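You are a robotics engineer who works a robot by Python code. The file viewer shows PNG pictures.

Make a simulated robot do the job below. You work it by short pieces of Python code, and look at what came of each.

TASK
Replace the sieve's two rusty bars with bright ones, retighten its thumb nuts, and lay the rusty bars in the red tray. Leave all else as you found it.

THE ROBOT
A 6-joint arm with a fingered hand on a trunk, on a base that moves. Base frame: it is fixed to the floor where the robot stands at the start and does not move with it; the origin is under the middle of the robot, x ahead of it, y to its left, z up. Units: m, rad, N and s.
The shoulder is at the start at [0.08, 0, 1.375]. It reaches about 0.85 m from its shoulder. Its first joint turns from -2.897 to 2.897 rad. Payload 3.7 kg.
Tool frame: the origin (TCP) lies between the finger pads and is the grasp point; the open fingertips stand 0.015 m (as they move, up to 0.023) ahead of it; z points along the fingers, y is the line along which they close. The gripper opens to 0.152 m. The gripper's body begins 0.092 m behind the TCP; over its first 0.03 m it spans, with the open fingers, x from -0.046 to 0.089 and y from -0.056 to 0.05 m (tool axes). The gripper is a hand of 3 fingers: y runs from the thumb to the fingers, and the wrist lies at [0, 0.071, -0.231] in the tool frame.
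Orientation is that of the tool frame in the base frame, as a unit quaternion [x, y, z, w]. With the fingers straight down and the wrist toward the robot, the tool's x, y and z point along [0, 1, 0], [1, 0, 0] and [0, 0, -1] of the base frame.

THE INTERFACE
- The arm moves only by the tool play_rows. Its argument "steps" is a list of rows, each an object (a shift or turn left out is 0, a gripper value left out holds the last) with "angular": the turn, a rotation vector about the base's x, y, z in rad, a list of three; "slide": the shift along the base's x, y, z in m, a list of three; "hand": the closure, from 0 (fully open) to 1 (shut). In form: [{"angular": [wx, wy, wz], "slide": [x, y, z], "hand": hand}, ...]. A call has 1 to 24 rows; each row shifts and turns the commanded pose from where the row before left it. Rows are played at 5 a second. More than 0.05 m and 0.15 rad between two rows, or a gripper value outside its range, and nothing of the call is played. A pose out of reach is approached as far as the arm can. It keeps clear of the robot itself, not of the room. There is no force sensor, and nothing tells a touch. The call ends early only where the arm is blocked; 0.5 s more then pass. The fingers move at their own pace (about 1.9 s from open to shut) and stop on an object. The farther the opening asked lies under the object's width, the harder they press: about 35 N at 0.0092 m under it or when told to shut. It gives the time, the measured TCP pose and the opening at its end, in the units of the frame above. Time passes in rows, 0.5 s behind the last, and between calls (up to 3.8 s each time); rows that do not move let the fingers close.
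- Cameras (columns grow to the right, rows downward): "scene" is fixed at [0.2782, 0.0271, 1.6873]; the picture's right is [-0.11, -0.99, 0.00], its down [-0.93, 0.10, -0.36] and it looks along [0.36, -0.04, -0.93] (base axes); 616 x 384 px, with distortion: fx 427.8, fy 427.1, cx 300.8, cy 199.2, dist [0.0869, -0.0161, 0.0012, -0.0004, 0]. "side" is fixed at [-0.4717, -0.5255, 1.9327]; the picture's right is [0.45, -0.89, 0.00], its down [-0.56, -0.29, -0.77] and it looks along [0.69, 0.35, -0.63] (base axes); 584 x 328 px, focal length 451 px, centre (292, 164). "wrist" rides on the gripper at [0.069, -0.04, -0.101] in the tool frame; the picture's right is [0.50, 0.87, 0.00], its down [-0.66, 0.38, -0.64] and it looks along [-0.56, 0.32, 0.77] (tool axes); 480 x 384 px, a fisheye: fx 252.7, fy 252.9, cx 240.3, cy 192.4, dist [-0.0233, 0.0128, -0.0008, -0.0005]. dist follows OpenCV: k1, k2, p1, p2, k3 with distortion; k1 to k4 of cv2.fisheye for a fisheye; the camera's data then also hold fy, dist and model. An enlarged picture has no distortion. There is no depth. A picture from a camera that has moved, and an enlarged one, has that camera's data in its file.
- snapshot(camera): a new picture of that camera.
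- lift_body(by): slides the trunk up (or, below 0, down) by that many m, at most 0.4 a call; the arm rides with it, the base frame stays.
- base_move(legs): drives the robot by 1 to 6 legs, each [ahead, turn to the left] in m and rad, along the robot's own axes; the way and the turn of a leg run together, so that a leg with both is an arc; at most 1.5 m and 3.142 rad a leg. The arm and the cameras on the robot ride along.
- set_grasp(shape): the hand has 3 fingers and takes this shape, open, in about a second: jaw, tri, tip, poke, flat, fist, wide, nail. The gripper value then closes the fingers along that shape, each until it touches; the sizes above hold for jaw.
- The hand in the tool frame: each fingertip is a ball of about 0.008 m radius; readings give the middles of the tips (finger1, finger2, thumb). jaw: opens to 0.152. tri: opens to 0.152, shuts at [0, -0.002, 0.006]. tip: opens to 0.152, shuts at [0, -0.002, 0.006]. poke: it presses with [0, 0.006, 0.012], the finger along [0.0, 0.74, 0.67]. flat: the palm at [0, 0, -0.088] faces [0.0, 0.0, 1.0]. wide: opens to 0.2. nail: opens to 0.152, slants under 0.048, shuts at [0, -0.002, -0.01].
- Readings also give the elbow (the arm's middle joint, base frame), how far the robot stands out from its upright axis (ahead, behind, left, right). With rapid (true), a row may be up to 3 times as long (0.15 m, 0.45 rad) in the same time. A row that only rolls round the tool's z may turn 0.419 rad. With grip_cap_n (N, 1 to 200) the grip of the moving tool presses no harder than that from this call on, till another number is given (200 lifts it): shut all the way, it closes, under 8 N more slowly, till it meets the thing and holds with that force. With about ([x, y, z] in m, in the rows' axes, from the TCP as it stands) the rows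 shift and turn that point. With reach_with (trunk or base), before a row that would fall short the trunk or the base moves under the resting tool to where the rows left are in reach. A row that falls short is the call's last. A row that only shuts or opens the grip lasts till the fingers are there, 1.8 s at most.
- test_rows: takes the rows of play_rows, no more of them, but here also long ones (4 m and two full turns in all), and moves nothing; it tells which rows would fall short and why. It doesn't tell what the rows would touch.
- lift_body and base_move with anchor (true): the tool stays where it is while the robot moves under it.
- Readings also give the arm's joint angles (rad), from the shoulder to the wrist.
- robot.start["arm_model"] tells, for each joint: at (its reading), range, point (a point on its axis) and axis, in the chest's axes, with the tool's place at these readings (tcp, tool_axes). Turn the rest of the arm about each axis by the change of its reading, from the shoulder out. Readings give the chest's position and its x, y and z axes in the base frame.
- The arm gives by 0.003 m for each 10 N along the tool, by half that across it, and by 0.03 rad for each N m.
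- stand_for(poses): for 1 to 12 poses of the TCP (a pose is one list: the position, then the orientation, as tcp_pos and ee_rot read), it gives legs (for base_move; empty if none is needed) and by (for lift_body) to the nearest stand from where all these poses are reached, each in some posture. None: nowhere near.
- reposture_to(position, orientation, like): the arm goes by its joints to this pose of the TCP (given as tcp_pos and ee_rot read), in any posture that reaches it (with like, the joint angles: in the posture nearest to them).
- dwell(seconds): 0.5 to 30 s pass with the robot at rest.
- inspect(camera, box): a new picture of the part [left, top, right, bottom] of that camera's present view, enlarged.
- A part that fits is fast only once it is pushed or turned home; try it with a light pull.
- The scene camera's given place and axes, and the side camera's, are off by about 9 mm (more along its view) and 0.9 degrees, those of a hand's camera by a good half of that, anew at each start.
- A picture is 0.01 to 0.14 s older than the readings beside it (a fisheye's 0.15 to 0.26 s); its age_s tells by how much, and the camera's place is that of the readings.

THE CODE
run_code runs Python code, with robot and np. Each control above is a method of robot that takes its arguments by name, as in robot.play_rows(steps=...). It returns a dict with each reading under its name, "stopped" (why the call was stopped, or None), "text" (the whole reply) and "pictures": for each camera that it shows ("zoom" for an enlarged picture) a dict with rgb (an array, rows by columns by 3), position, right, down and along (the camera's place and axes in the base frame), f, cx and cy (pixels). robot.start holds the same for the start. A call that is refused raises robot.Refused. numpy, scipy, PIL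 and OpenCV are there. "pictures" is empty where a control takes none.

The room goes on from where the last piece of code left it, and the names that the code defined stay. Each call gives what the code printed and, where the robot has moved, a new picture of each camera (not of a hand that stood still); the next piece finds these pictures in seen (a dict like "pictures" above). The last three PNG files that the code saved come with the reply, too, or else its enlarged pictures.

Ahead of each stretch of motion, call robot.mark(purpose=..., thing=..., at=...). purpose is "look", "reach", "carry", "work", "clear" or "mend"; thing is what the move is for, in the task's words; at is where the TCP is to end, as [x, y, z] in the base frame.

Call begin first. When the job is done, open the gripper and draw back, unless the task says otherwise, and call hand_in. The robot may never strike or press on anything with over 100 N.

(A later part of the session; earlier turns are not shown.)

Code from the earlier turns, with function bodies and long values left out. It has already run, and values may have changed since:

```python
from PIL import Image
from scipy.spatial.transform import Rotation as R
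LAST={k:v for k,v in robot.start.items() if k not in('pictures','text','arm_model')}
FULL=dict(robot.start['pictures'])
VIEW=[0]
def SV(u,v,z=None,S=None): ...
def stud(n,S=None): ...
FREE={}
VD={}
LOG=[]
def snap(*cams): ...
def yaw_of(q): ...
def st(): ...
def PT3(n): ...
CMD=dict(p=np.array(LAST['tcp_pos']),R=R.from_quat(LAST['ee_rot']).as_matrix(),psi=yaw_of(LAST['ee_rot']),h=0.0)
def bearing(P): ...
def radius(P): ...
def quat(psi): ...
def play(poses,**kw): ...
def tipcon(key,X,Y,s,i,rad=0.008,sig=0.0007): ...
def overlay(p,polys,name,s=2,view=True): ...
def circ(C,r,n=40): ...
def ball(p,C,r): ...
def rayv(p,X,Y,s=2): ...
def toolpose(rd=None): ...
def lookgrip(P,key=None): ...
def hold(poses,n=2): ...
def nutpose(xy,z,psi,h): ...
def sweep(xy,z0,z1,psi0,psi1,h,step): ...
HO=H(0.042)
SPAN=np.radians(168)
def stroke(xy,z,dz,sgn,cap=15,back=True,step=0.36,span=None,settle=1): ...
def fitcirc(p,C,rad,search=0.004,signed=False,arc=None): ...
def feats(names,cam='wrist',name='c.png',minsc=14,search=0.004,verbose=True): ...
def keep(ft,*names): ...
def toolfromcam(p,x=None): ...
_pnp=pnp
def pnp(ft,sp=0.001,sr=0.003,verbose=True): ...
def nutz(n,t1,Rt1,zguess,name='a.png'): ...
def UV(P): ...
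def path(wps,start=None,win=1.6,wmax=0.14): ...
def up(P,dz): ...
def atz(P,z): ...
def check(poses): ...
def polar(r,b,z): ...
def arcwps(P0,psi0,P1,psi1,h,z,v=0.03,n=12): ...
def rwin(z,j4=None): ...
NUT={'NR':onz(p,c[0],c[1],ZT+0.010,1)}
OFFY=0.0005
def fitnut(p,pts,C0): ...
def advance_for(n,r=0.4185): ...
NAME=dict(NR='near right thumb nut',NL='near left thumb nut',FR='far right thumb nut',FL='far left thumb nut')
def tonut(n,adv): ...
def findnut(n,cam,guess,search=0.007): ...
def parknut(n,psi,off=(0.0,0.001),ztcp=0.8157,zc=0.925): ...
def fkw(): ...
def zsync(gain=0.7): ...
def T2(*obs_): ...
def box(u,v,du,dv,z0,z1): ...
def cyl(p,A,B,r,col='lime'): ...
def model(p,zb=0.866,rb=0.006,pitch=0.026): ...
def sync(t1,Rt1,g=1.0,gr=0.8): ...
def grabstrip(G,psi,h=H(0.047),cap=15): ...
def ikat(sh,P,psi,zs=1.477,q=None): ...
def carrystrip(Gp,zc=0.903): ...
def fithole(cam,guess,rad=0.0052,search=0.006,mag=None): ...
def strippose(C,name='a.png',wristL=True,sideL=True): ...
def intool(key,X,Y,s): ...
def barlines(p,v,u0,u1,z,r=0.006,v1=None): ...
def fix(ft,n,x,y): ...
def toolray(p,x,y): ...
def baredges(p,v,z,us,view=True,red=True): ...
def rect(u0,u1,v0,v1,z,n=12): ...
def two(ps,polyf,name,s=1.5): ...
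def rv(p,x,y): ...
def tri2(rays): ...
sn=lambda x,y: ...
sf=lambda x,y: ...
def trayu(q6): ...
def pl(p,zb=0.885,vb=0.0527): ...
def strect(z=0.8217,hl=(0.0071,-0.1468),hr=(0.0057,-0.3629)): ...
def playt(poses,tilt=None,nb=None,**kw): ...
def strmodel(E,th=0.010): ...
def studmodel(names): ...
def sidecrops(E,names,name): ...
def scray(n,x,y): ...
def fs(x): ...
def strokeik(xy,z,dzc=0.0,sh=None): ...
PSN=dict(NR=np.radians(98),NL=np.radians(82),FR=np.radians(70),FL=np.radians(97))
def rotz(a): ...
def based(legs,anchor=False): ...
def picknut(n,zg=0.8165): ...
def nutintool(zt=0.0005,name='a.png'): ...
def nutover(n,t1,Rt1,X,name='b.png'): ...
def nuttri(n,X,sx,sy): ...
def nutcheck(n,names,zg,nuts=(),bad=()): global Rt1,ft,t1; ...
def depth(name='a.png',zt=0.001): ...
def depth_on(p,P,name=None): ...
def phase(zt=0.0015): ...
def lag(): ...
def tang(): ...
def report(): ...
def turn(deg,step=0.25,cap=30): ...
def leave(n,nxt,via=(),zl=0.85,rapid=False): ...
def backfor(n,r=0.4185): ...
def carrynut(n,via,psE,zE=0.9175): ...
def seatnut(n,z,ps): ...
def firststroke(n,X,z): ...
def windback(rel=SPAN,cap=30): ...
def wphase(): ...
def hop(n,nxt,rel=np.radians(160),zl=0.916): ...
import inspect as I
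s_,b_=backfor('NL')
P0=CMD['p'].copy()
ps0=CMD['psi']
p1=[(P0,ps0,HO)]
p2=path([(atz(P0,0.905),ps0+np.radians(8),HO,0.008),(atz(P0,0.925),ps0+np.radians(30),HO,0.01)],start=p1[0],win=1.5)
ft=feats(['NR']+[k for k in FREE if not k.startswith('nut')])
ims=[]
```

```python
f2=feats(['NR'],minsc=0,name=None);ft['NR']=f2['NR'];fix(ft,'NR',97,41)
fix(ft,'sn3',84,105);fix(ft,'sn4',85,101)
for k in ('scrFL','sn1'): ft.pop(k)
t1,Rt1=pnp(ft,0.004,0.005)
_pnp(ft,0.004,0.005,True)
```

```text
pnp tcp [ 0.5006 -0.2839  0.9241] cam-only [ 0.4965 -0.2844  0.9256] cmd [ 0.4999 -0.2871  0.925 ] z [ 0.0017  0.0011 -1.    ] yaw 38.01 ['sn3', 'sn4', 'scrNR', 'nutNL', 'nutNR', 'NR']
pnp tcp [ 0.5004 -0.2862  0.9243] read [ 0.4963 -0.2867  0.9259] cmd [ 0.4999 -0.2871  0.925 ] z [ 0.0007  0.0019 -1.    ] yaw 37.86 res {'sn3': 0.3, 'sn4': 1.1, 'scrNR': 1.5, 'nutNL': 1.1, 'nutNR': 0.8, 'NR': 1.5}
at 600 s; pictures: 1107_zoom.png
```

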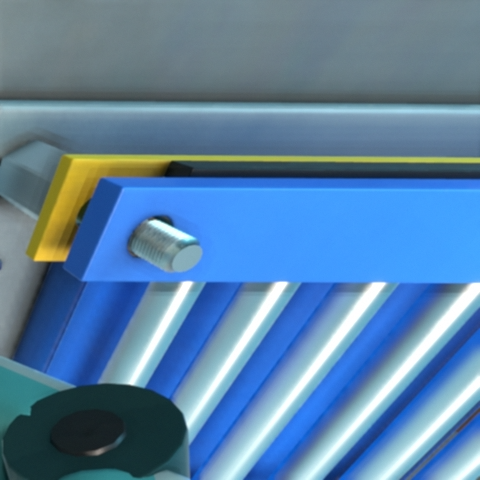

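```python
t1,Rt1=pnp(ft,0.004,0.005);sync(t1,Rt1,1.0,0.5)
n='NL';ps=PSN[n];E=atz(NUT[n],0.85);P0=CMD['p'].copy();ps0=CMD['psi']
robot.mark(purpose='reach',thing=NAME[n],at=[float(x) for x in atz(E,0.8165)])
poses=path([(atz(P0+(E-P0)*0.7,0.905),ps0+(ps-ps0)*0.65,HO,0.02),(atz(E,0.878),ps,HO,0.018),(E,ps,HO,0.016)],win=1.6)
check(poses);print(len(poses));play(hold(poses,1),grip_cap_n=10);st()
snap('wrist');VD[('wrist',VIEW[0])]=np.zeros(6)
ft=feats(['NR','scrNR','scrFR','sn3','sn4','sn1'])
ims=[]
for m in ('NL','NR'):
    key,c,im=findnut(m,'wrist',NUT[m]);ims.append(im);ft['nut'+m]=(key,c,50)
Image.fromarray(np.hstack(ims)).save('b.png')
```

```text
pnp tcp [ 0.5006 -0.2839  0.9241] cam-only [ 0.4965 -0.2844  0.9256] cmd [ 0.4999 -0.2871  0.925 ] z [ 0.0017  0.0011 -1.    ] yaw 38.01 ['sn3', 'sn4', 'scrNR', 'nutNL', 'nutNR', 'NR']
sync rot mrad [ 1.1025 -1.7462 -1.1862]
9
t 602.1 tcp [0.4414, -0.3065, 0.8499] yaw 81.9 z [ 0.002  -0.0001 -1.    ] w 0.0432 
  tips [[0.0244, 0.0143, 0.0057], [-0.0263, 0.0147, 0.0065], [0.0003, -0.0288, 0.0065]] q [1.15, 0.234, 0.0, 1.201, -0.646, -1.096, -1.95] chest [0.1032, -0.026, 1.4759]
at 602 s; pictures: scene, wrist, side, c.png, b.png
```

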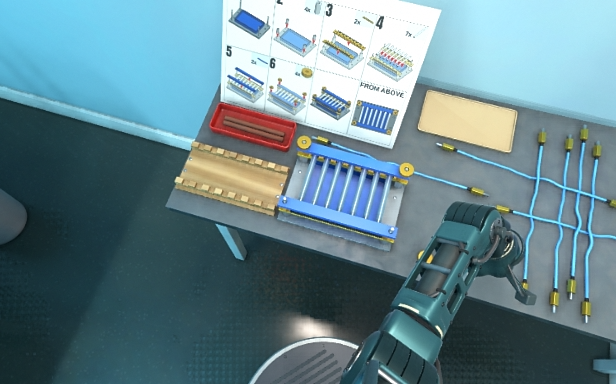

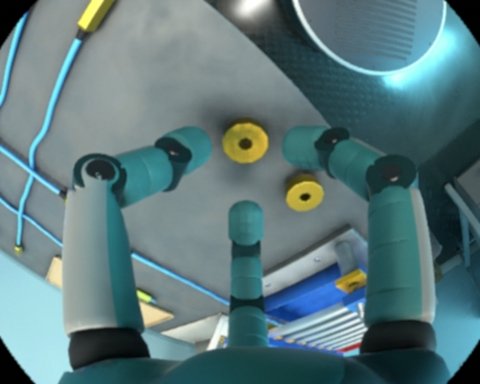

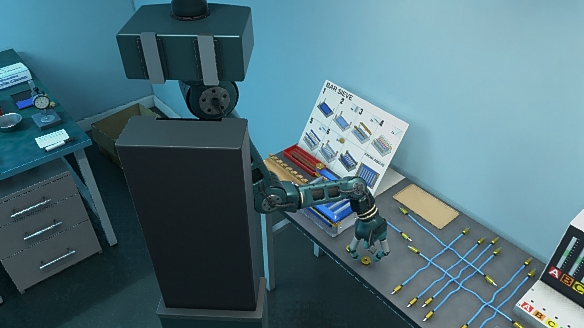

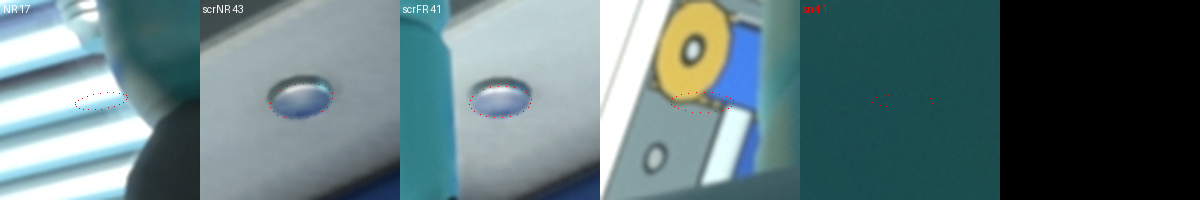

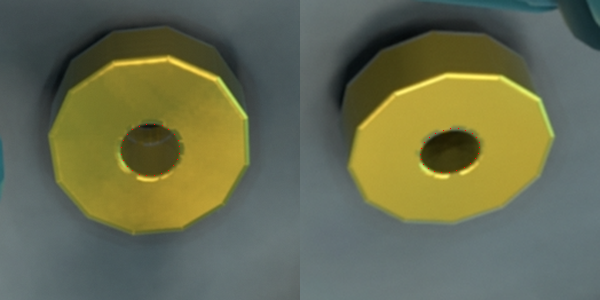

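```python
ft.pop('NR');fix(ft,'sn3',93,49)
t1,Rt1=pnp(ft,0.003,0.004);_pnp(ft,0.003,0.004,True);
print((t1-CMD['p'])*1000)
```

```text
pnp tcp [ 0.4431 -0.3054  0.8538] cam-only [ 0.4422 -0.3069  0.8509] cmd [ 0.4447 -0.3053  0.85  ] z [ 0.0059 -0.0006 -1.    ] yaw 82.03 ['scrNR', 'scrFR', 'sn3', 'nutNL', 'nutNR']
pnp tcp [ 0.4423 -0.305   0.8527] read [ 0.4414 -0.3065  0.8499] cmd [ 0.4447 -0.3053  0.85  ] z [ 0.0075 -0.0009 -1.    ] yaw 82.01 res {'scrNR': 0.4, 'scrFR': 4.0, 'sn3': 1.0, 'nutNL': 0.3, 'nutNR': 0.6}
[-1.6025 -0.1308  3.7517]
at 602 s; pictures: none, as the robot has not moved
```

```python
for drop in (['sn3'],['scrFR'],['sn3','scrFR'],['nutNL','nutNR']):
    f_={k:v for k,v in ft.items() if k not in drop}
    t1,Rt1=pnp(f_,0.002,0.004);_pnp(f_,0.002,0.004,True)
print({k:FREE[k] for k in ft})
print(robot.start.get('chest position'))
```

```text
pnp tcp [ 0.4432 -0.3056  0.854 ] cam-only [ 0.4422 -0.3069  0.8509] cmd [ 0.4447 -0.3053  0.85  ] z [-0.002   0.0033 -1.    ] yaw 81.93 ['scrNR', 'scrFR', 'nutNL', 'nutNR']
pnp tcp [ 0.4424 -0.3052  0.853 ] read [ 0.4414 -0.3065  0.8499] cmd [ 0.4447 -0.3053  0.85  ] z [-0.0004  0.003  -1.    ] yaw 81.91 res {'scrNR': 0.9, 'scrFR': 0.8, 'nutNL': 0.2, 'nutNR': 0.0}
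pnp tcp [ 0.4432 -0.3054  0.8535] cam-only [ 0.4422 -0.3069  0.8509] cmd [ 0.4447 -0.3053  0.85  ] z [ 0.0064  0.0012 -1.    ] yaw 82.06 ['scrNR', 'sn3', 'nutNL', 'nutNR']
pnp tcp [ 0.4424 -0.305   0.8525] read [ 0.4414 -0.3065  0.8499] cmd [ 0.4447 -0.3053  0.85  ] z [ 0.008   0.0009 -1.    ] yaw 82.04 res {'scrNR': 0.4, 'sn3': 0.3, 'nutNL': 0.3, 'nutNR': 0.5}
pnp tcp [ 0.4431 -0.3056  0.8539] cam-only [ 0.4422 -0.3069  0.8509] cmd [ 0.4447 -0.3053  0.85  ] z [ 0.002   0.0022 -1.    ] yaw 81.99 ['scrNR', 'nutNL', 'nutNR']
pnp tcp [ 0.4423 -0.3051  0.8529] read [ 0.4414 -0.3065  0.8499] cmd [ 0.4447 -0.3053  0.85  ] z [ 0.0036  0.0019 -1.    ] yaw 81.97 res {'scrNR': 0.2, 'nutNL': 0.1, 'nutNR': 0.1}
pnp tcp [ 0.4429 -0.3061  0.8536] cam-only [ 0.4422 -0.3069  0.8509] cmd [ 0.4447 -0.3053  0.85  ] z [ 0.0061  0.0019 -1.    ] yaw 82.14 ['scrNR', 'scrFR', 'sn3']
pnp tcp [ 0.4421 -0.3057  0.8525] read [ 0.4414 -0.3065  0.8499] cmd [ 0.4447 -0.3053  0.85  ] z [ 0.0078  0.0016 -1.    ] yaw 82.12 res {'scrNR': 1.1, 'scrFR': 3.6, 'sn3': 0.8}
{'scrNR': array([ 0.5418, -0.1824,  0.8119]), 'scrFR': array([ 0.6065, -0.2094,  0.8112]), 'sn3': array([ 0.7519, -0.215 ,  0.8411]), 'nutNL': array([ 0.4447, -0.3053,  0.8153]), 'nutNR': array([ 0.4693, -0.2457,  0.8153])}
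[-0.0004, -0.0, 1.3742]
at 602 s; pictures: none, as the robot has not moved
```

```python
f_={k:v for k,v in ft.items() if k not in ('sn3','scrFR')}
t1,Rt1=pnp(f_,0.002,0.004);t1[2]=0.8533;sync(t1,Rt1,1.0,0.5)
G=picknut('NL');snap('wrist');X1=nutintool(0.0)
```

```text
pnp tcp [ 0.4431 -0.3056  0.8539] cam-only [ 0.4422 -0.3069  0.8509] cmd [ 0.4447 -0.3053  0.85  ] z [ 0.002   0.0022 -1.    ] yaw 81.99 ['scrNR', 'nutNL', 'nutNR']
sync rot mrad [ 2.1739 -2.0066 -0.2235]
t 605.1 tcp [0.4444, -0.3079, 0.8151] yaw 81.7 z [ 0.0038 -0.0023 -1.    ] w 0.0254 
  tips [[0.0194, 0.0106, 0.0056], [-0.0164, 0.0087, 0.0064], [0.0003, -0.0206, 0.0055]] q [1.145, 0.288, 0.0, 0.974, -0.714, -0.963, -1.817] chest [0.103, -0.0264, 1.4759]
nut in tool mm [0.7155 0.171  0.    ] score 41
at 605 s; pictures: scene, wrist, side, a.png
```

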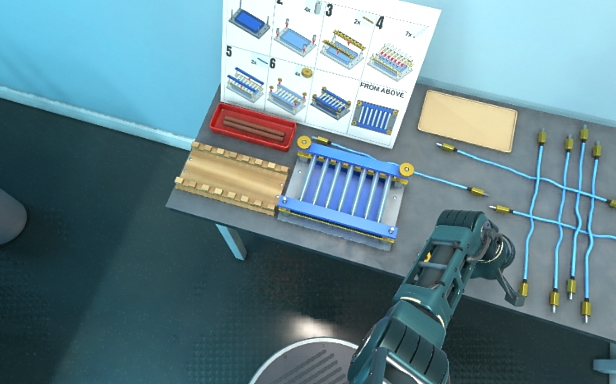

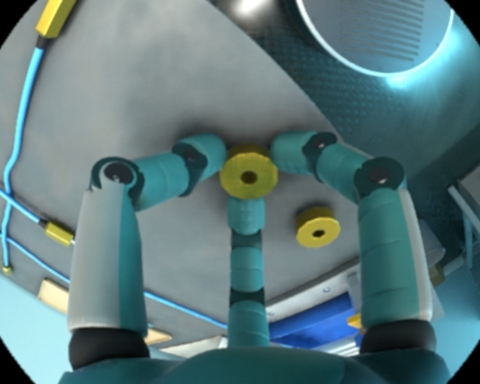

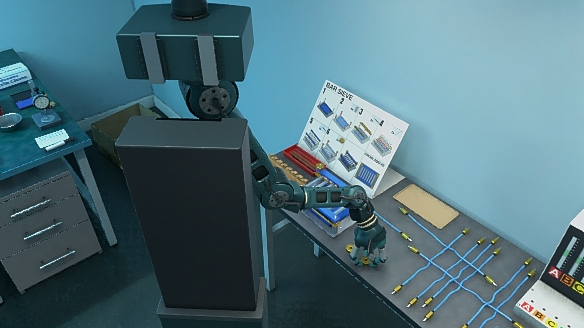

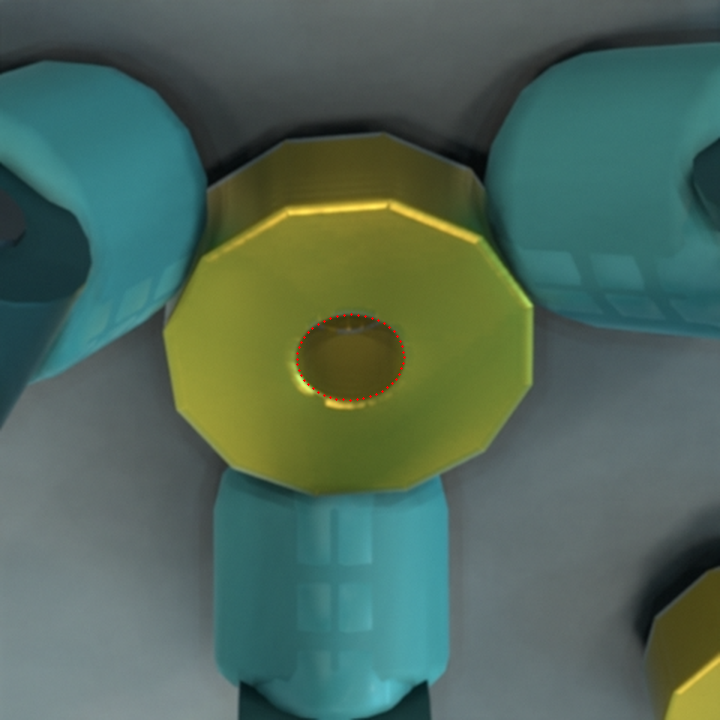

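```python
s_,b_=backfor('NL');print(s_,np.degrees(b_))
P0=CMD['p'].copy();Sn=stud('NL');b_=bearing(Sn)
via=[(atz(P0+(Sn-P0)*0.03,0.87),0.04,0.02),(atz(P0+(Sn-P0)*0.17,0.922),0.16,0.025),(atz(P0+(Sn-P0)*0.5+np.array([0.015,-0.005,0]),0.93),0.48,0.03),(atz(P0+(Sn-P0)*0.9,0.928),0.9,0.03)]
carrynut('NL',via=via,psE=b_+SPAN-np.radians(2),zE=0.9175);play(hold([(CMD['p'],CMD['psi'],1.0)],0),grip_cap_n=10);st()
print(radius(Sn))
snap('wrist','side');VD[('wrist',VIEW[0])]=np.zeros(6)
X1=nutintool(0.0)
ft=feats(['NL','NR','scrNL','scrFL','scrNR','scrFR','rack1','rack2','rack3','rack4','sn1','sn3','sn4'])
```

```text
-0.0022927469196574735 2.9361244054204203
20
t 610.2 tcp [0.5964, 0.0275, 0.9157] yaw 169.0 z [ 0.0046  0.0038 -1.    ] w 0.0255 
  tips [[0.0185, 0.0107, 0.0059], [-0.0165, 0.0105, 0.0059], [0.0003, -0.0206, 0.0055]] q [0.33, 0.154, 0.0, 1.559, -0.208, -1.038, -2.812] chest [0.1032, -0.0261, 1.4759]
0.42044469904559534
nut in tool mm [-0.1357  0.6129  0.    ] score 40
at 610 s; pictures: scene, wrist, side, a.png, c.png
```

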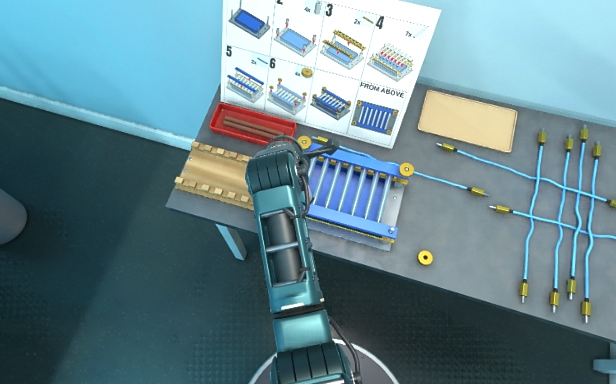

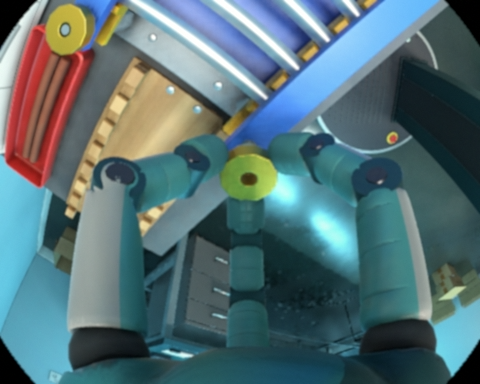

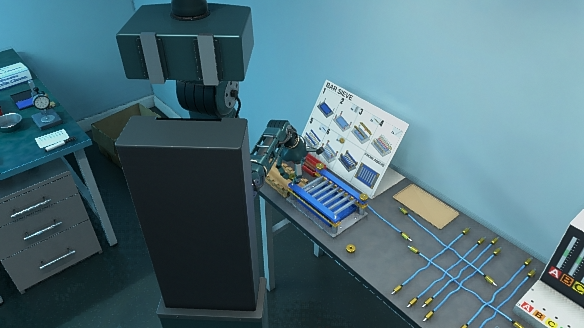

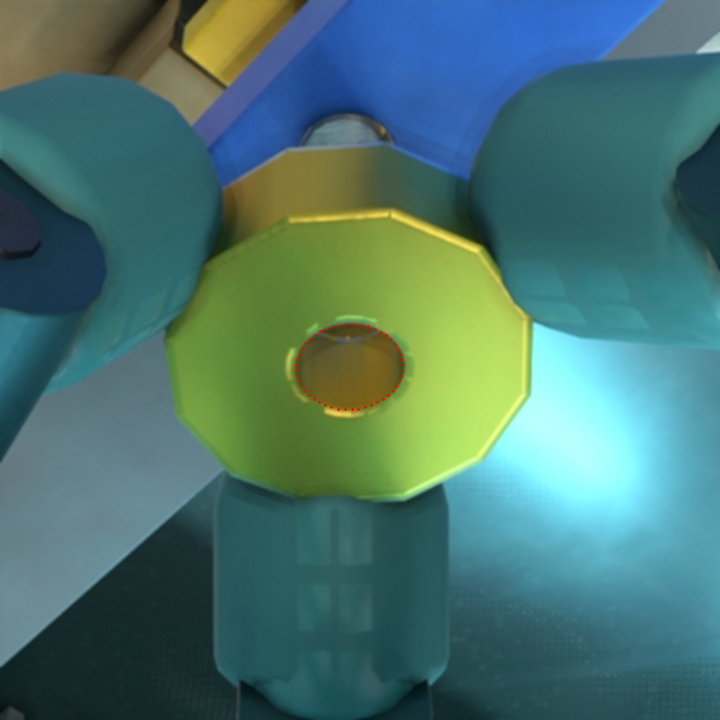

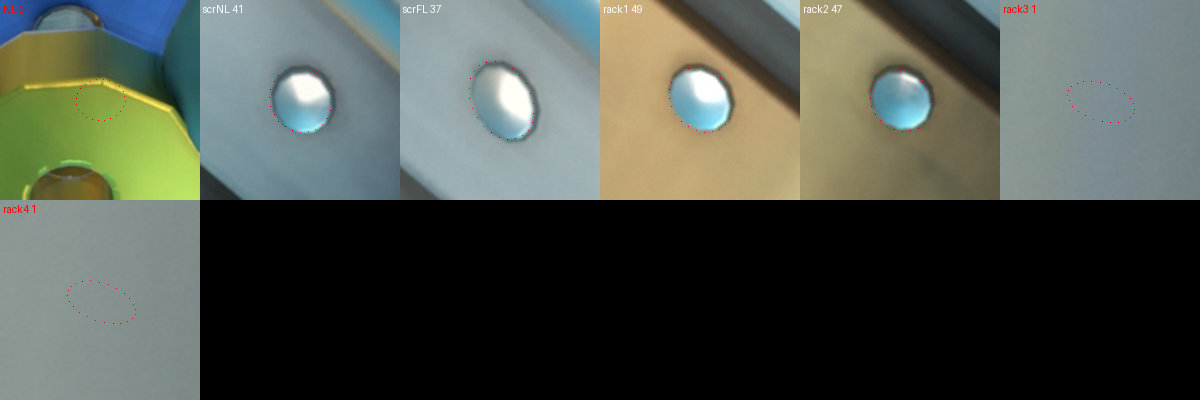

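```python
f2=feats(['FL'],minsc=0,name='c.png');ft['FL']=f2['FL']
t1,Rt1=pnp(ft,0.002,0.004);_pnp(ft,0.002,0.004,True);C=nutover('NL',t1,Rt1,X1)
```

```text
pnp tcp [0.5973 0.0278 0.9161] cam-only [0.5972 0.0282 0.9148] cmd [0.5965 0.0288 0.9175] z [ 0.0002  0.0044 -1.    ] yaw 169.0 ['scrNL', 'scrFL', 'rack1', 'rack2', 'FL']
pnp tcp [0.5965 0.0271 0.917 ] read [0.5964 0.0275 0.9157] cmd [0.5965 0.0288 0.9175] z [ 0.0017  0.0044 -1.    ] yaw 168.96 res {'scrNL': 0.1, 'scrFL': 1.6, 'rack1': 0.5, 'rack2': 0.5, 'FL': 0.7}
nut top - stud top mm [ 0.7375 -0.8729 22.8024] uv 1.015949861326186 -0.5230791274553355
at 610 s; pictures: c.png, t.png, b.png
```

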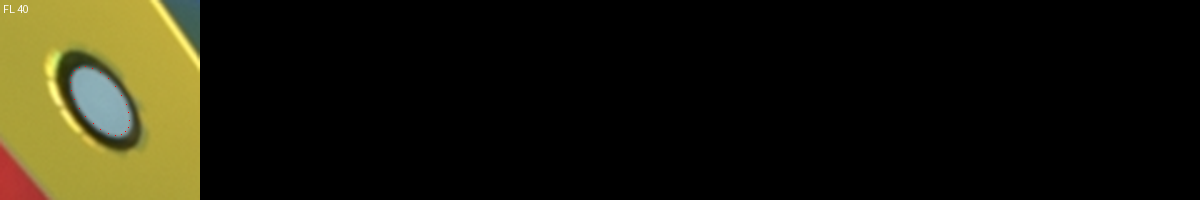

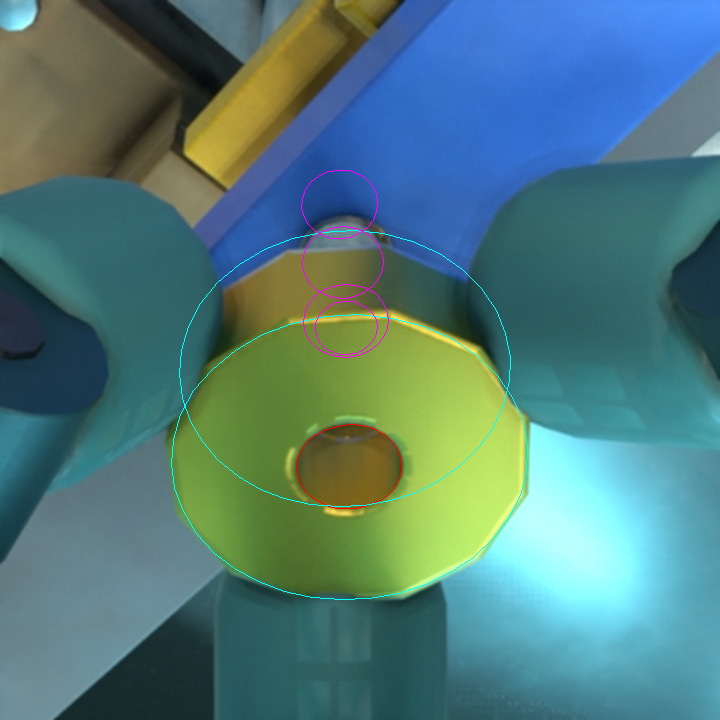

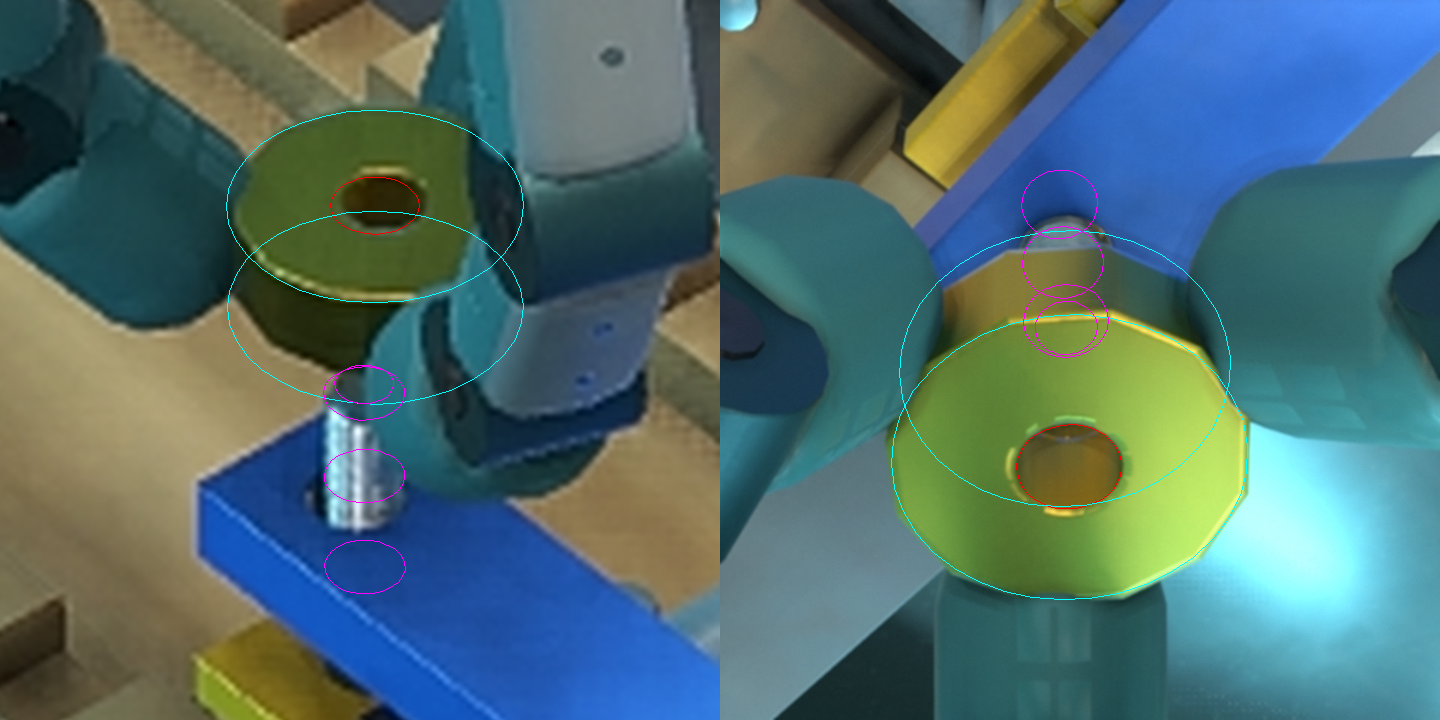

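```python
C2=nuttri('NL',X1,383,200)
print((C2-stud('NL'))*1000,(C-stud('NL'))*1000, 'cam right',FULL['wrist']['right'])
```

```text
nut-stud uv mm [ 1.5113 -1.104  23.6765] gap 0.1 in tool [ 0.5289  0.2446 -0.8772]
[ 0.9721 -1.5994 23.6765] [ 0.7375 -0.8729 22.8024] cam right [-0.9455 -0.3258 -0.0043]
at 610 s; pictures: none, as the robot has not moved
```

```python
Sn=stud('NL');psi=CMD['psi'];print(OFFY)
CMD['p']=np.r_[Sn[:2]+np.array([0.0011,-0.0013])-OFFY*np.array([np.cos(psi),np.sin(psi)]),0.9161]
w=R.from_matrix(Rt1@CMD['R'].T).as_rotvec();CMD['R']=R.from_rotvec(0.5*w).as_matrix()@CMD['R']
seatnut('NL',0.8975,bearing(Sn)+SPAN)
snap('wrist','side');d,im=depth('a.png',0.0)
VD[('wrist',VIEW[0])]=np.zeros(6)
E=(SV(-0.066,0.108,0.880),SV(-0.066,-0.108,0.880));sidecrops(E,['NL','NR'],'b.png')
```

```text
0.0005
t 612.1 tcp [0.5954, 0.0293, 0.898] yaw 170.9 z [ 0.0072  0.0008 -1.    ] w 0.0259 
  tips [[0.0179, 0.0098, 0.0047], [-0.0165, 0.0105, 0.0059], [0.0003, -0.0206, 0.0055]] q [0.328, 0.148, 0.0, 1.494, -0.201, -0.963, -2.827] chest [0.1033, -0.026, 1.4759]
nut top above stud top mm 6.34 score 34
at 612 s; pictures: scene, wrist, side, a.png, b.png
```

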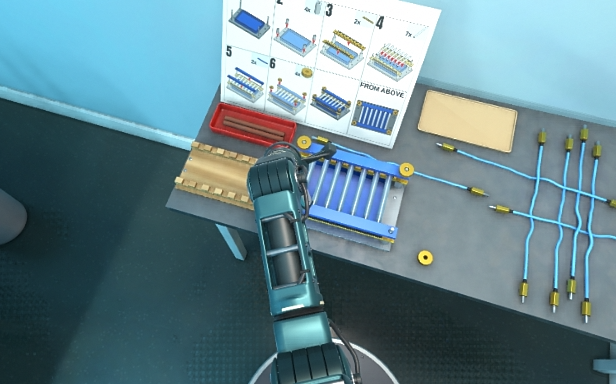

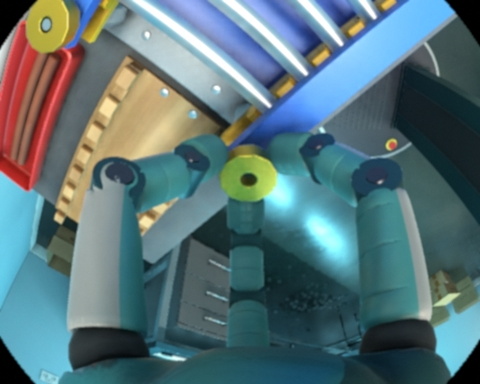

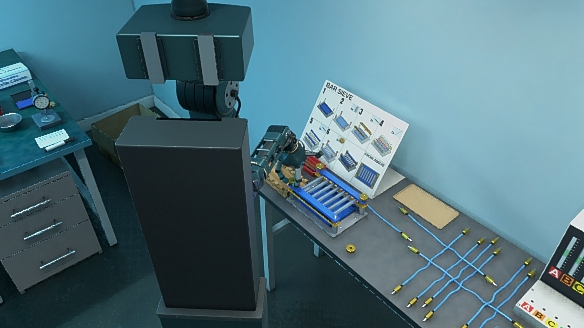

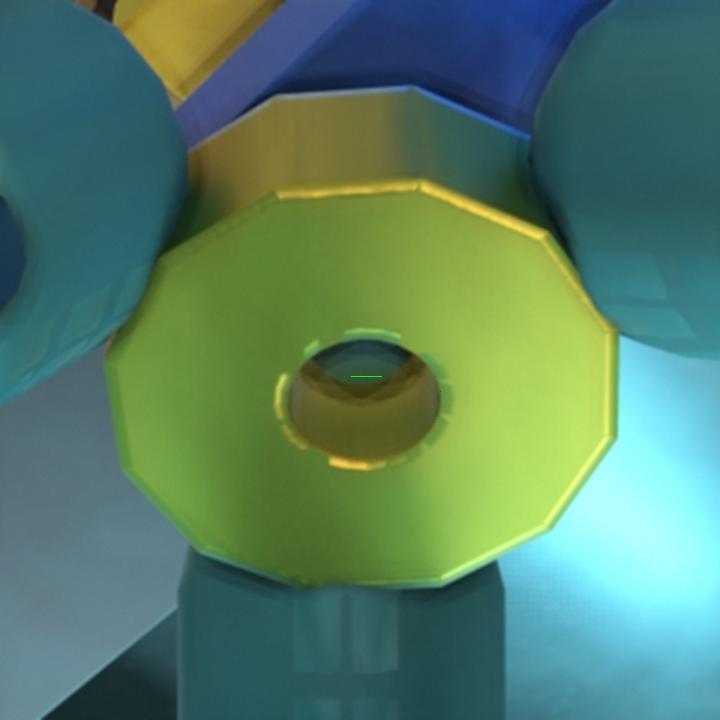

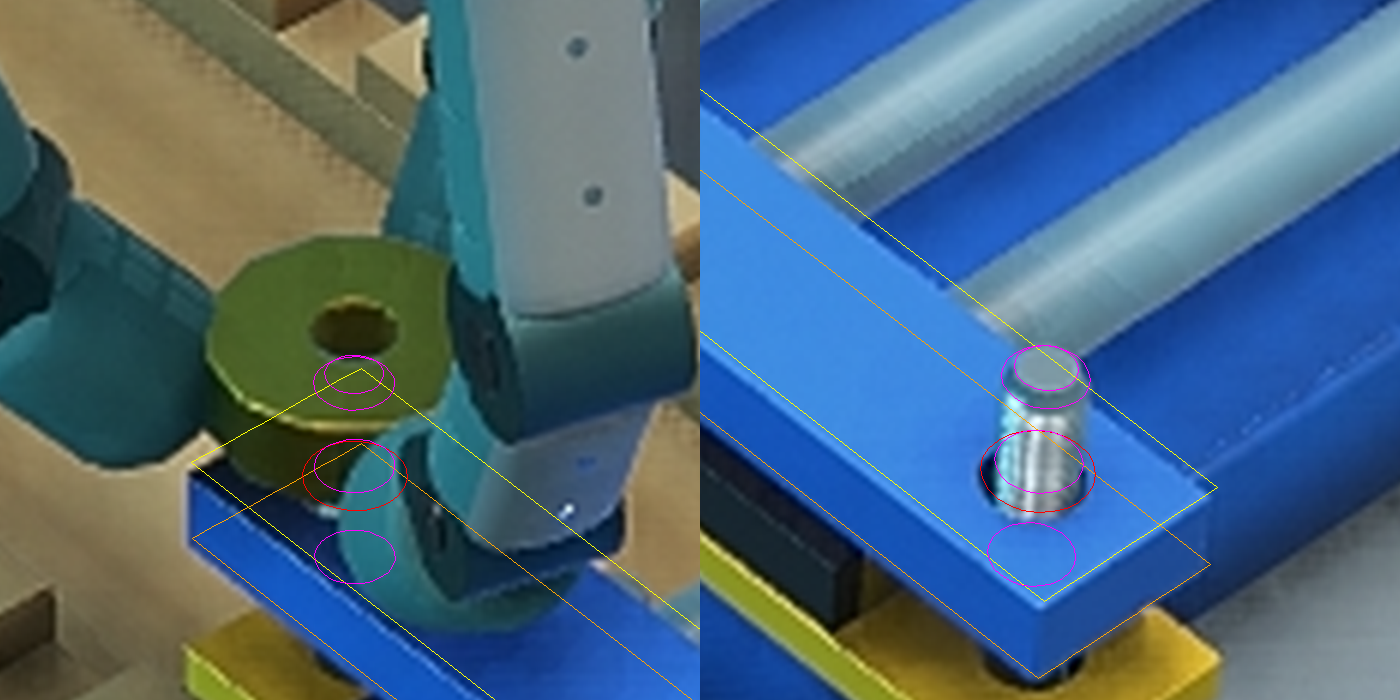

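```python
X2=nutintool(-0.0007,None)
firststroke('NL',np.array([0.0003,0.0004,0]),0.8975)
snap('wrist','side');d,im=depth('a.png',0.0);print(lag())
VD[('wrist',VIEW[0])]=np.zeros(6);sidecrops(E,['NL','NR'],'b.png')
```

```text
nut in tool mm [-0.1312  0.3826 -0.7   ] score 41
t 616.4 tcp [0.5954, 0.0294, 0.8954] yaw -165.2 z [ 0.0065  0.0051 -1.    ] w 0.0256 
  tips [[0.0186, 0.0108, 0.0054], [-0.0172, 0.0099, 0.0057], [0.0, -0.0186, 0.0064]] q [0.414, 0.15, 0.0, 1.487, 0.199, -0.956, 2.838] chest [0.1033, -0.0262, 1.4759]
nut top above stud top mm 4.68 score 25
-0.21
at 616 s; pictures: scene, wrist, side, a.png, b.png
```

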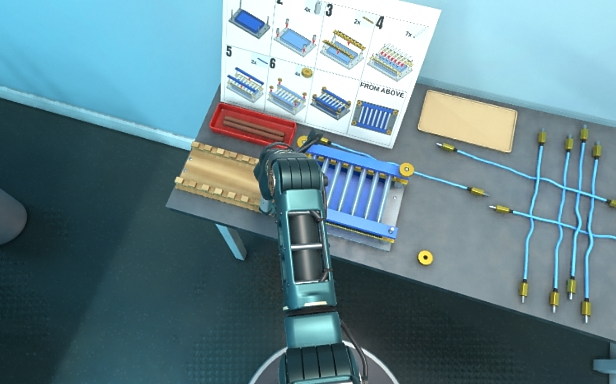

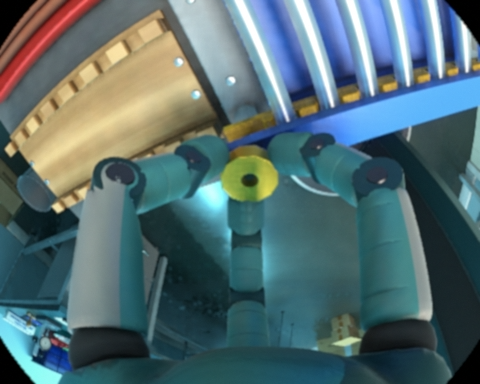

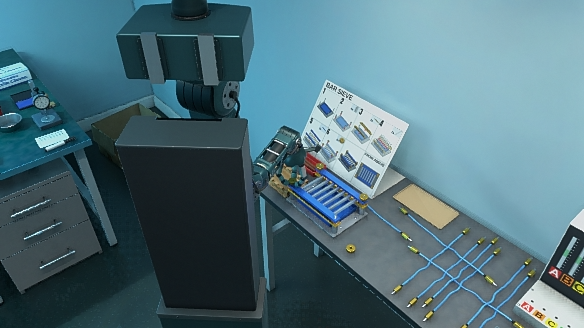

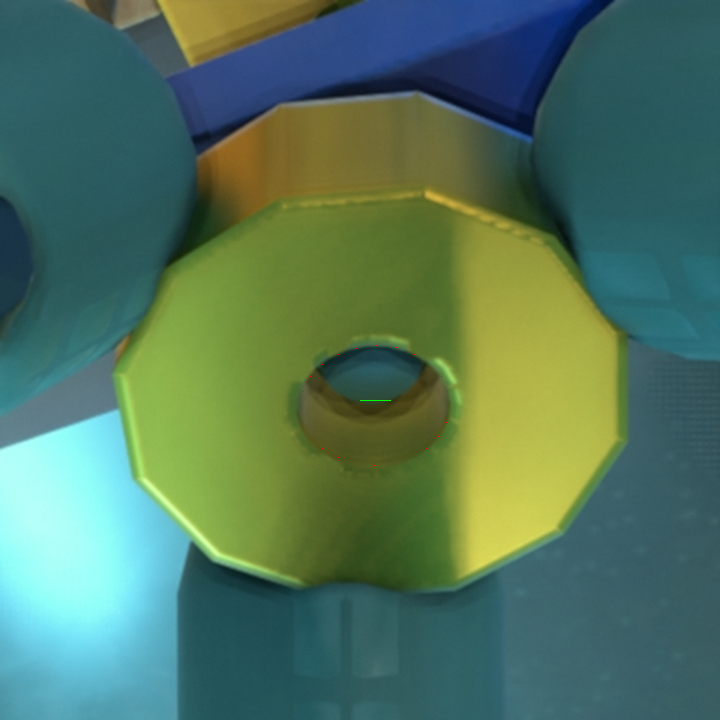

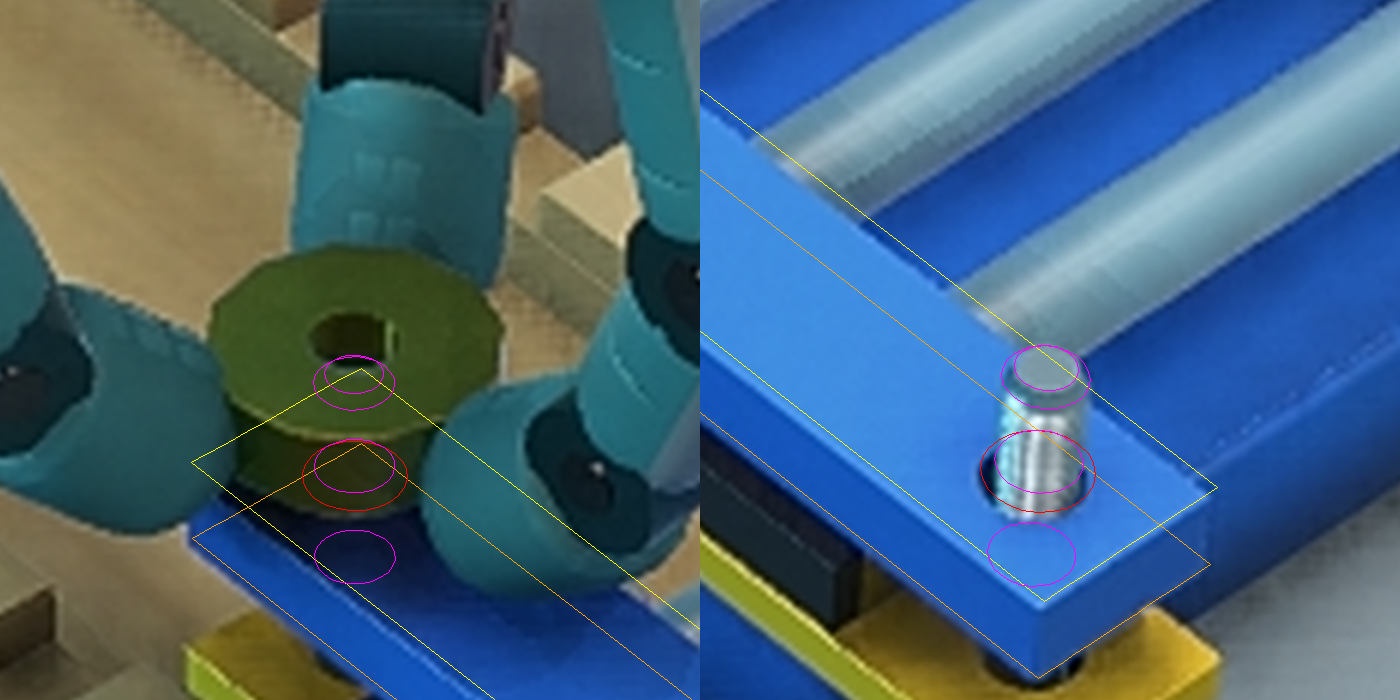

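```python
S=stud('NL');ims=[]
for z,dz in ((0.8980,-0.0012),(0.8969,-0.001)):
    stroke(S[:2],z,dz,-1,cap=12);snap('wrist');d,im=depth(None,0.001);ims.append(im);print(lag(),LAST['gripper_width'],LAST['fingertips'])
Image.fromarray(np.hstack(ims)).save('a.png')
snap('side');VD[('wrist',VIEW[0])]=np.zeros(6);sidecrops(E,['NL','NR'],'b.png')
```

```text
nut top above stud top mm 3.25 score 21
-0.07 0.026 [[0.0181, 0.0095, 0.0058], [-0.0172, 0.0099, 0.0057], [0.0, -0.019, 0.0052]]
nut top above stud top mm 2.26 score 21
-0.07 0.0233 [[0.0171, 0.0103, 0.006], [-0.018, 0.0097, 0.0069], [-0.0003, -0.0176, 0.0053]]
at 638 s; pictures: scene, wrist, side, a.png, b.png
```

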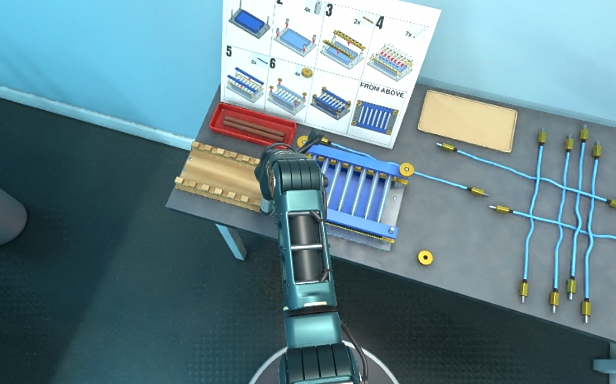

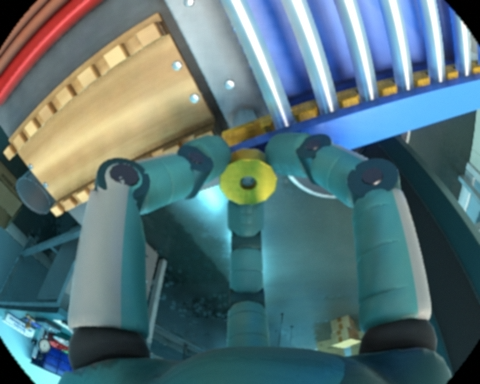

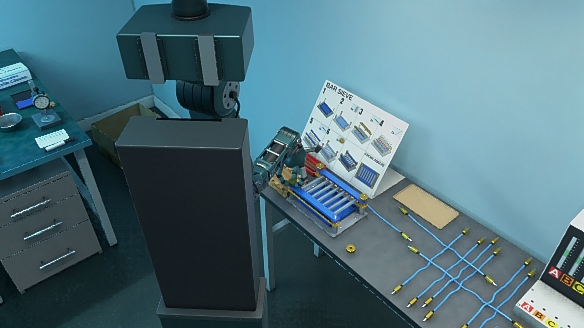

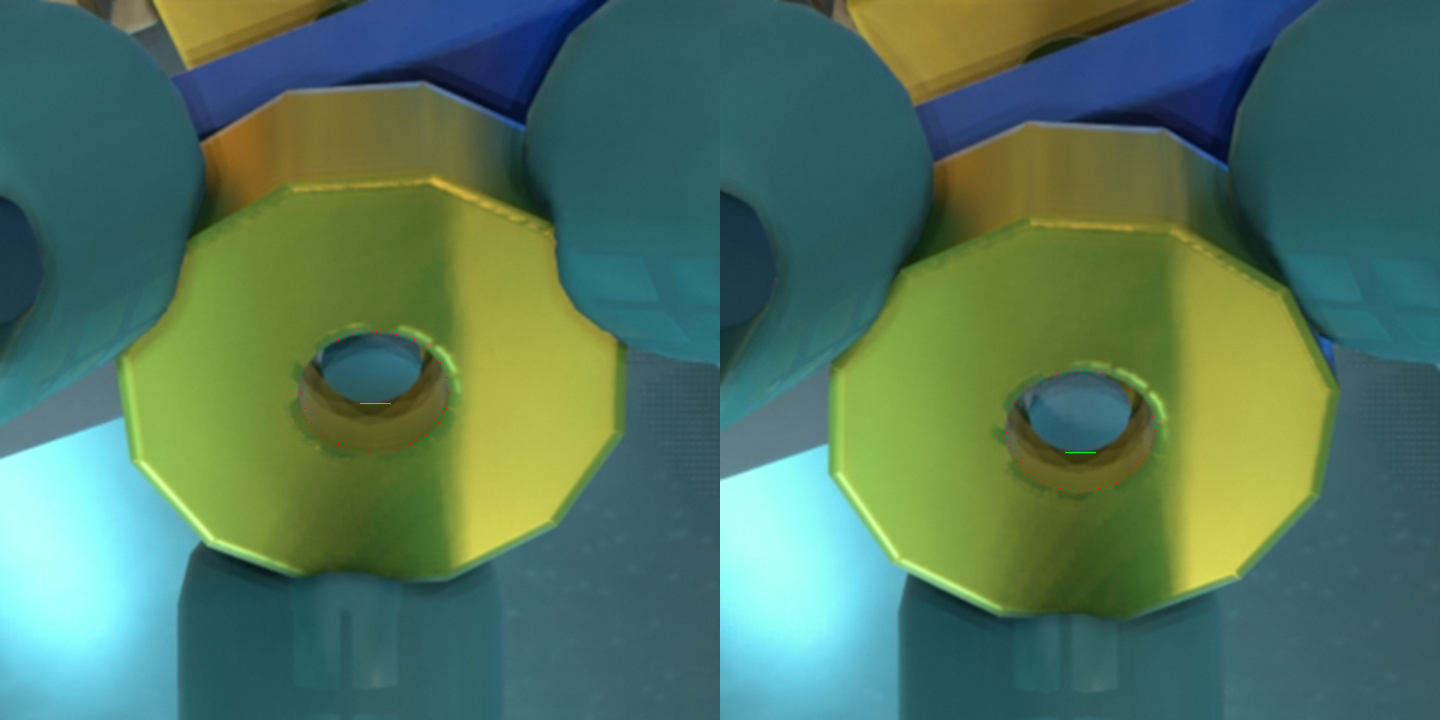

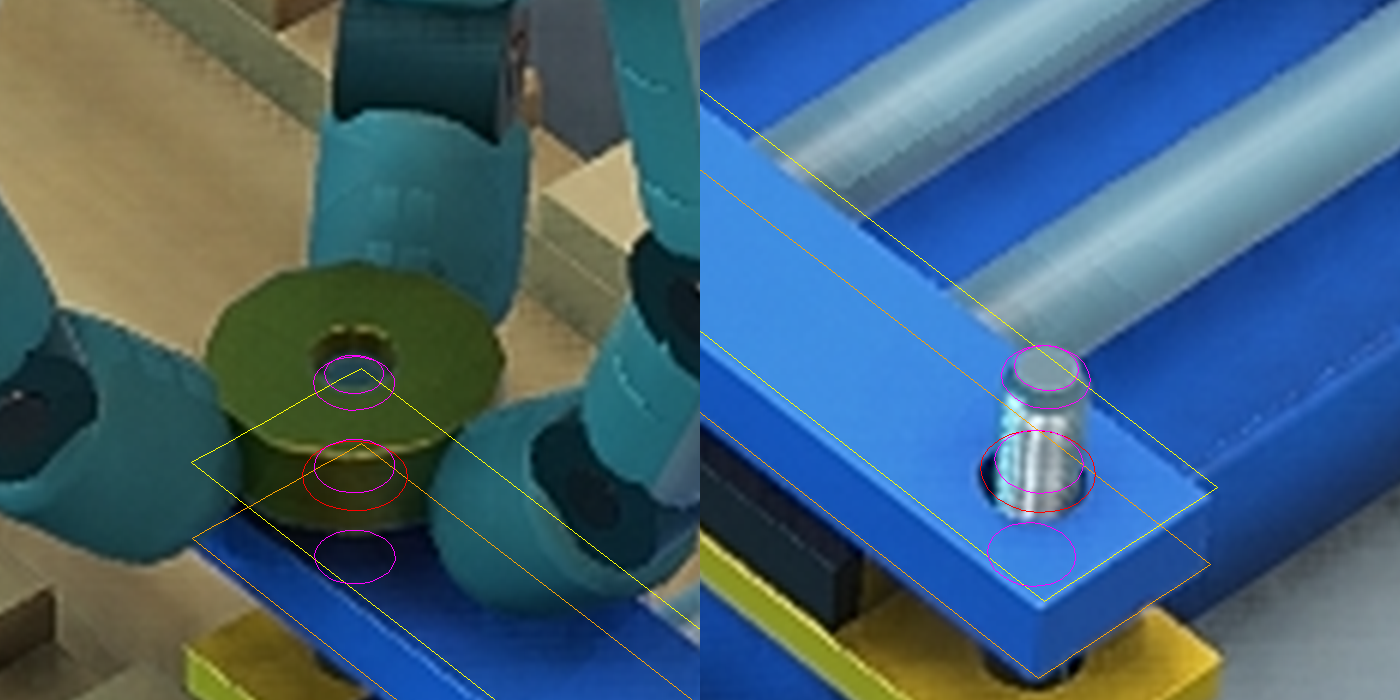

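```python
for L_ in LOG[-7:]: print(L_['time'],L_['tcp_pos'],round(np.degrees(yaw_of(L_['ee_rot'])),1),L_['chest position'],L_['joint angles'])
ft=feats(['scrNL','scrFL','rack1','rack2','rack3','rack4','NR','scrNR'])
key,c,im=findnut('NL','wrist',up(S,0.0022),0.004)
t1,Rt1=pnp(ft,0.002,0.004);X2=nutintool(0.0,None);print((up(S,0.0022)-t1)@Rt1*1000)
```

```text
610.2 [0.5964, 0.0275, 0.9157] 169.0 [0.1032, -0.0261, 1.4759] [0.33, 0.154, 0.0, 1.559, -0.208, -1.038, -2.812]
612.1 [0.5954, 0.0293, 0.898] 170.9 [0.1033, -0.026, 1.4759] [0.328, 0.148, 0.0, 1.494, -0.201, -0.963, -2.827]
616.4 [0.5954, 0.0294, 0.8954] -165.2 [0.1033, -0.0262, 1.4759] [0.414, 0.15, 0.0, 1.487, 0.199, -0.956, 2.838]
622.7 [0.5949, 0.0289, 0.8956] 170.8 [0.1033, -0.026, 1.4759] [0.33, 0.15, 0.0, 1.491, -0.199, -0.962, -2.827]
627.0 [0.5955, 0.0295, 0.8949] -165.0 [0.1031, -0.0255, 1.4759] [0.408, 0.148, 0.0, 1.487, 0.188, -0.953, 2.84]
633.1 [0.5945, 0.0282, 0.8934] 170.5 [0.1034, -0.0264, 1.4759] [0.328, 0.148, 0.0, 1.484, -0.211, -0.953, -2.82]
638.1 [0.5957, 0.0275, 0.8932] -165.1 [0.1028, -0.0279, 1.4755] [0.414, 0.15, 0.0, 1.477, 0.195, -0.942, 2.834]
pnp tcp [0.5965 0.028  0.8931] cam-only [0.5967 0.0286 0.894 ] cmd [0.5965 0.029  0.8959] z [ 0.0112 -0.0015 -0.9999] yaw -165.2 ['scrNL', 'rack1', 'rack2', 'rack3', 'rack4']
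nut in tool mm [-2.5198  1.6322  0.    ] score 27
[-1.0237  0.2786 -2.3754]
at 638 s; pictures: c.png
```

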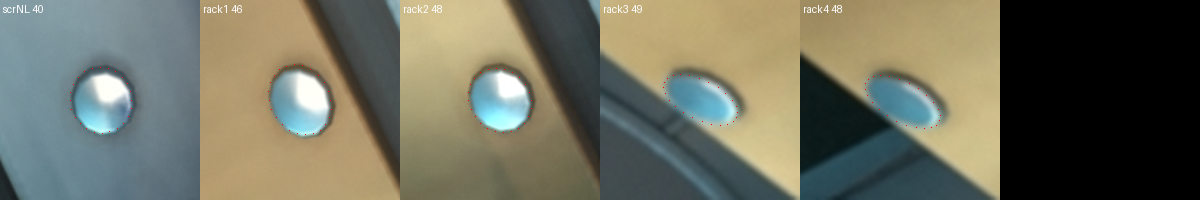

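```python
sync(t1,Rt1,0.9,0.5)
stroke(S[:2],0.8962,-0.0004,-1,cap=12);snap('wrist','side');d,im=depth('a.png',0.001);print(lag(),LAST['gripper_width'],LAST['fingertips'],LAST['tcp_pos'])
VD[('wrist',VIEW[0])]=np.zeros(6);sidecrops(E,['NL','NR'],'b.png')
```

```text
sync rot mrad [ -1.4379 -11.2377  -2.2199]
nut top above stud top mm 1.23 score 27
-0.39 0.0232 [[0.0166, 0.0099, 0.0048], [-0.0172, 0.0094, 0.0062], [0.0001, -0.0185, 0.0055]] [0.5964, 0.0286, 0.8942]
at 647 s; pictures: scene, wrist, side, a.png, b.png
```

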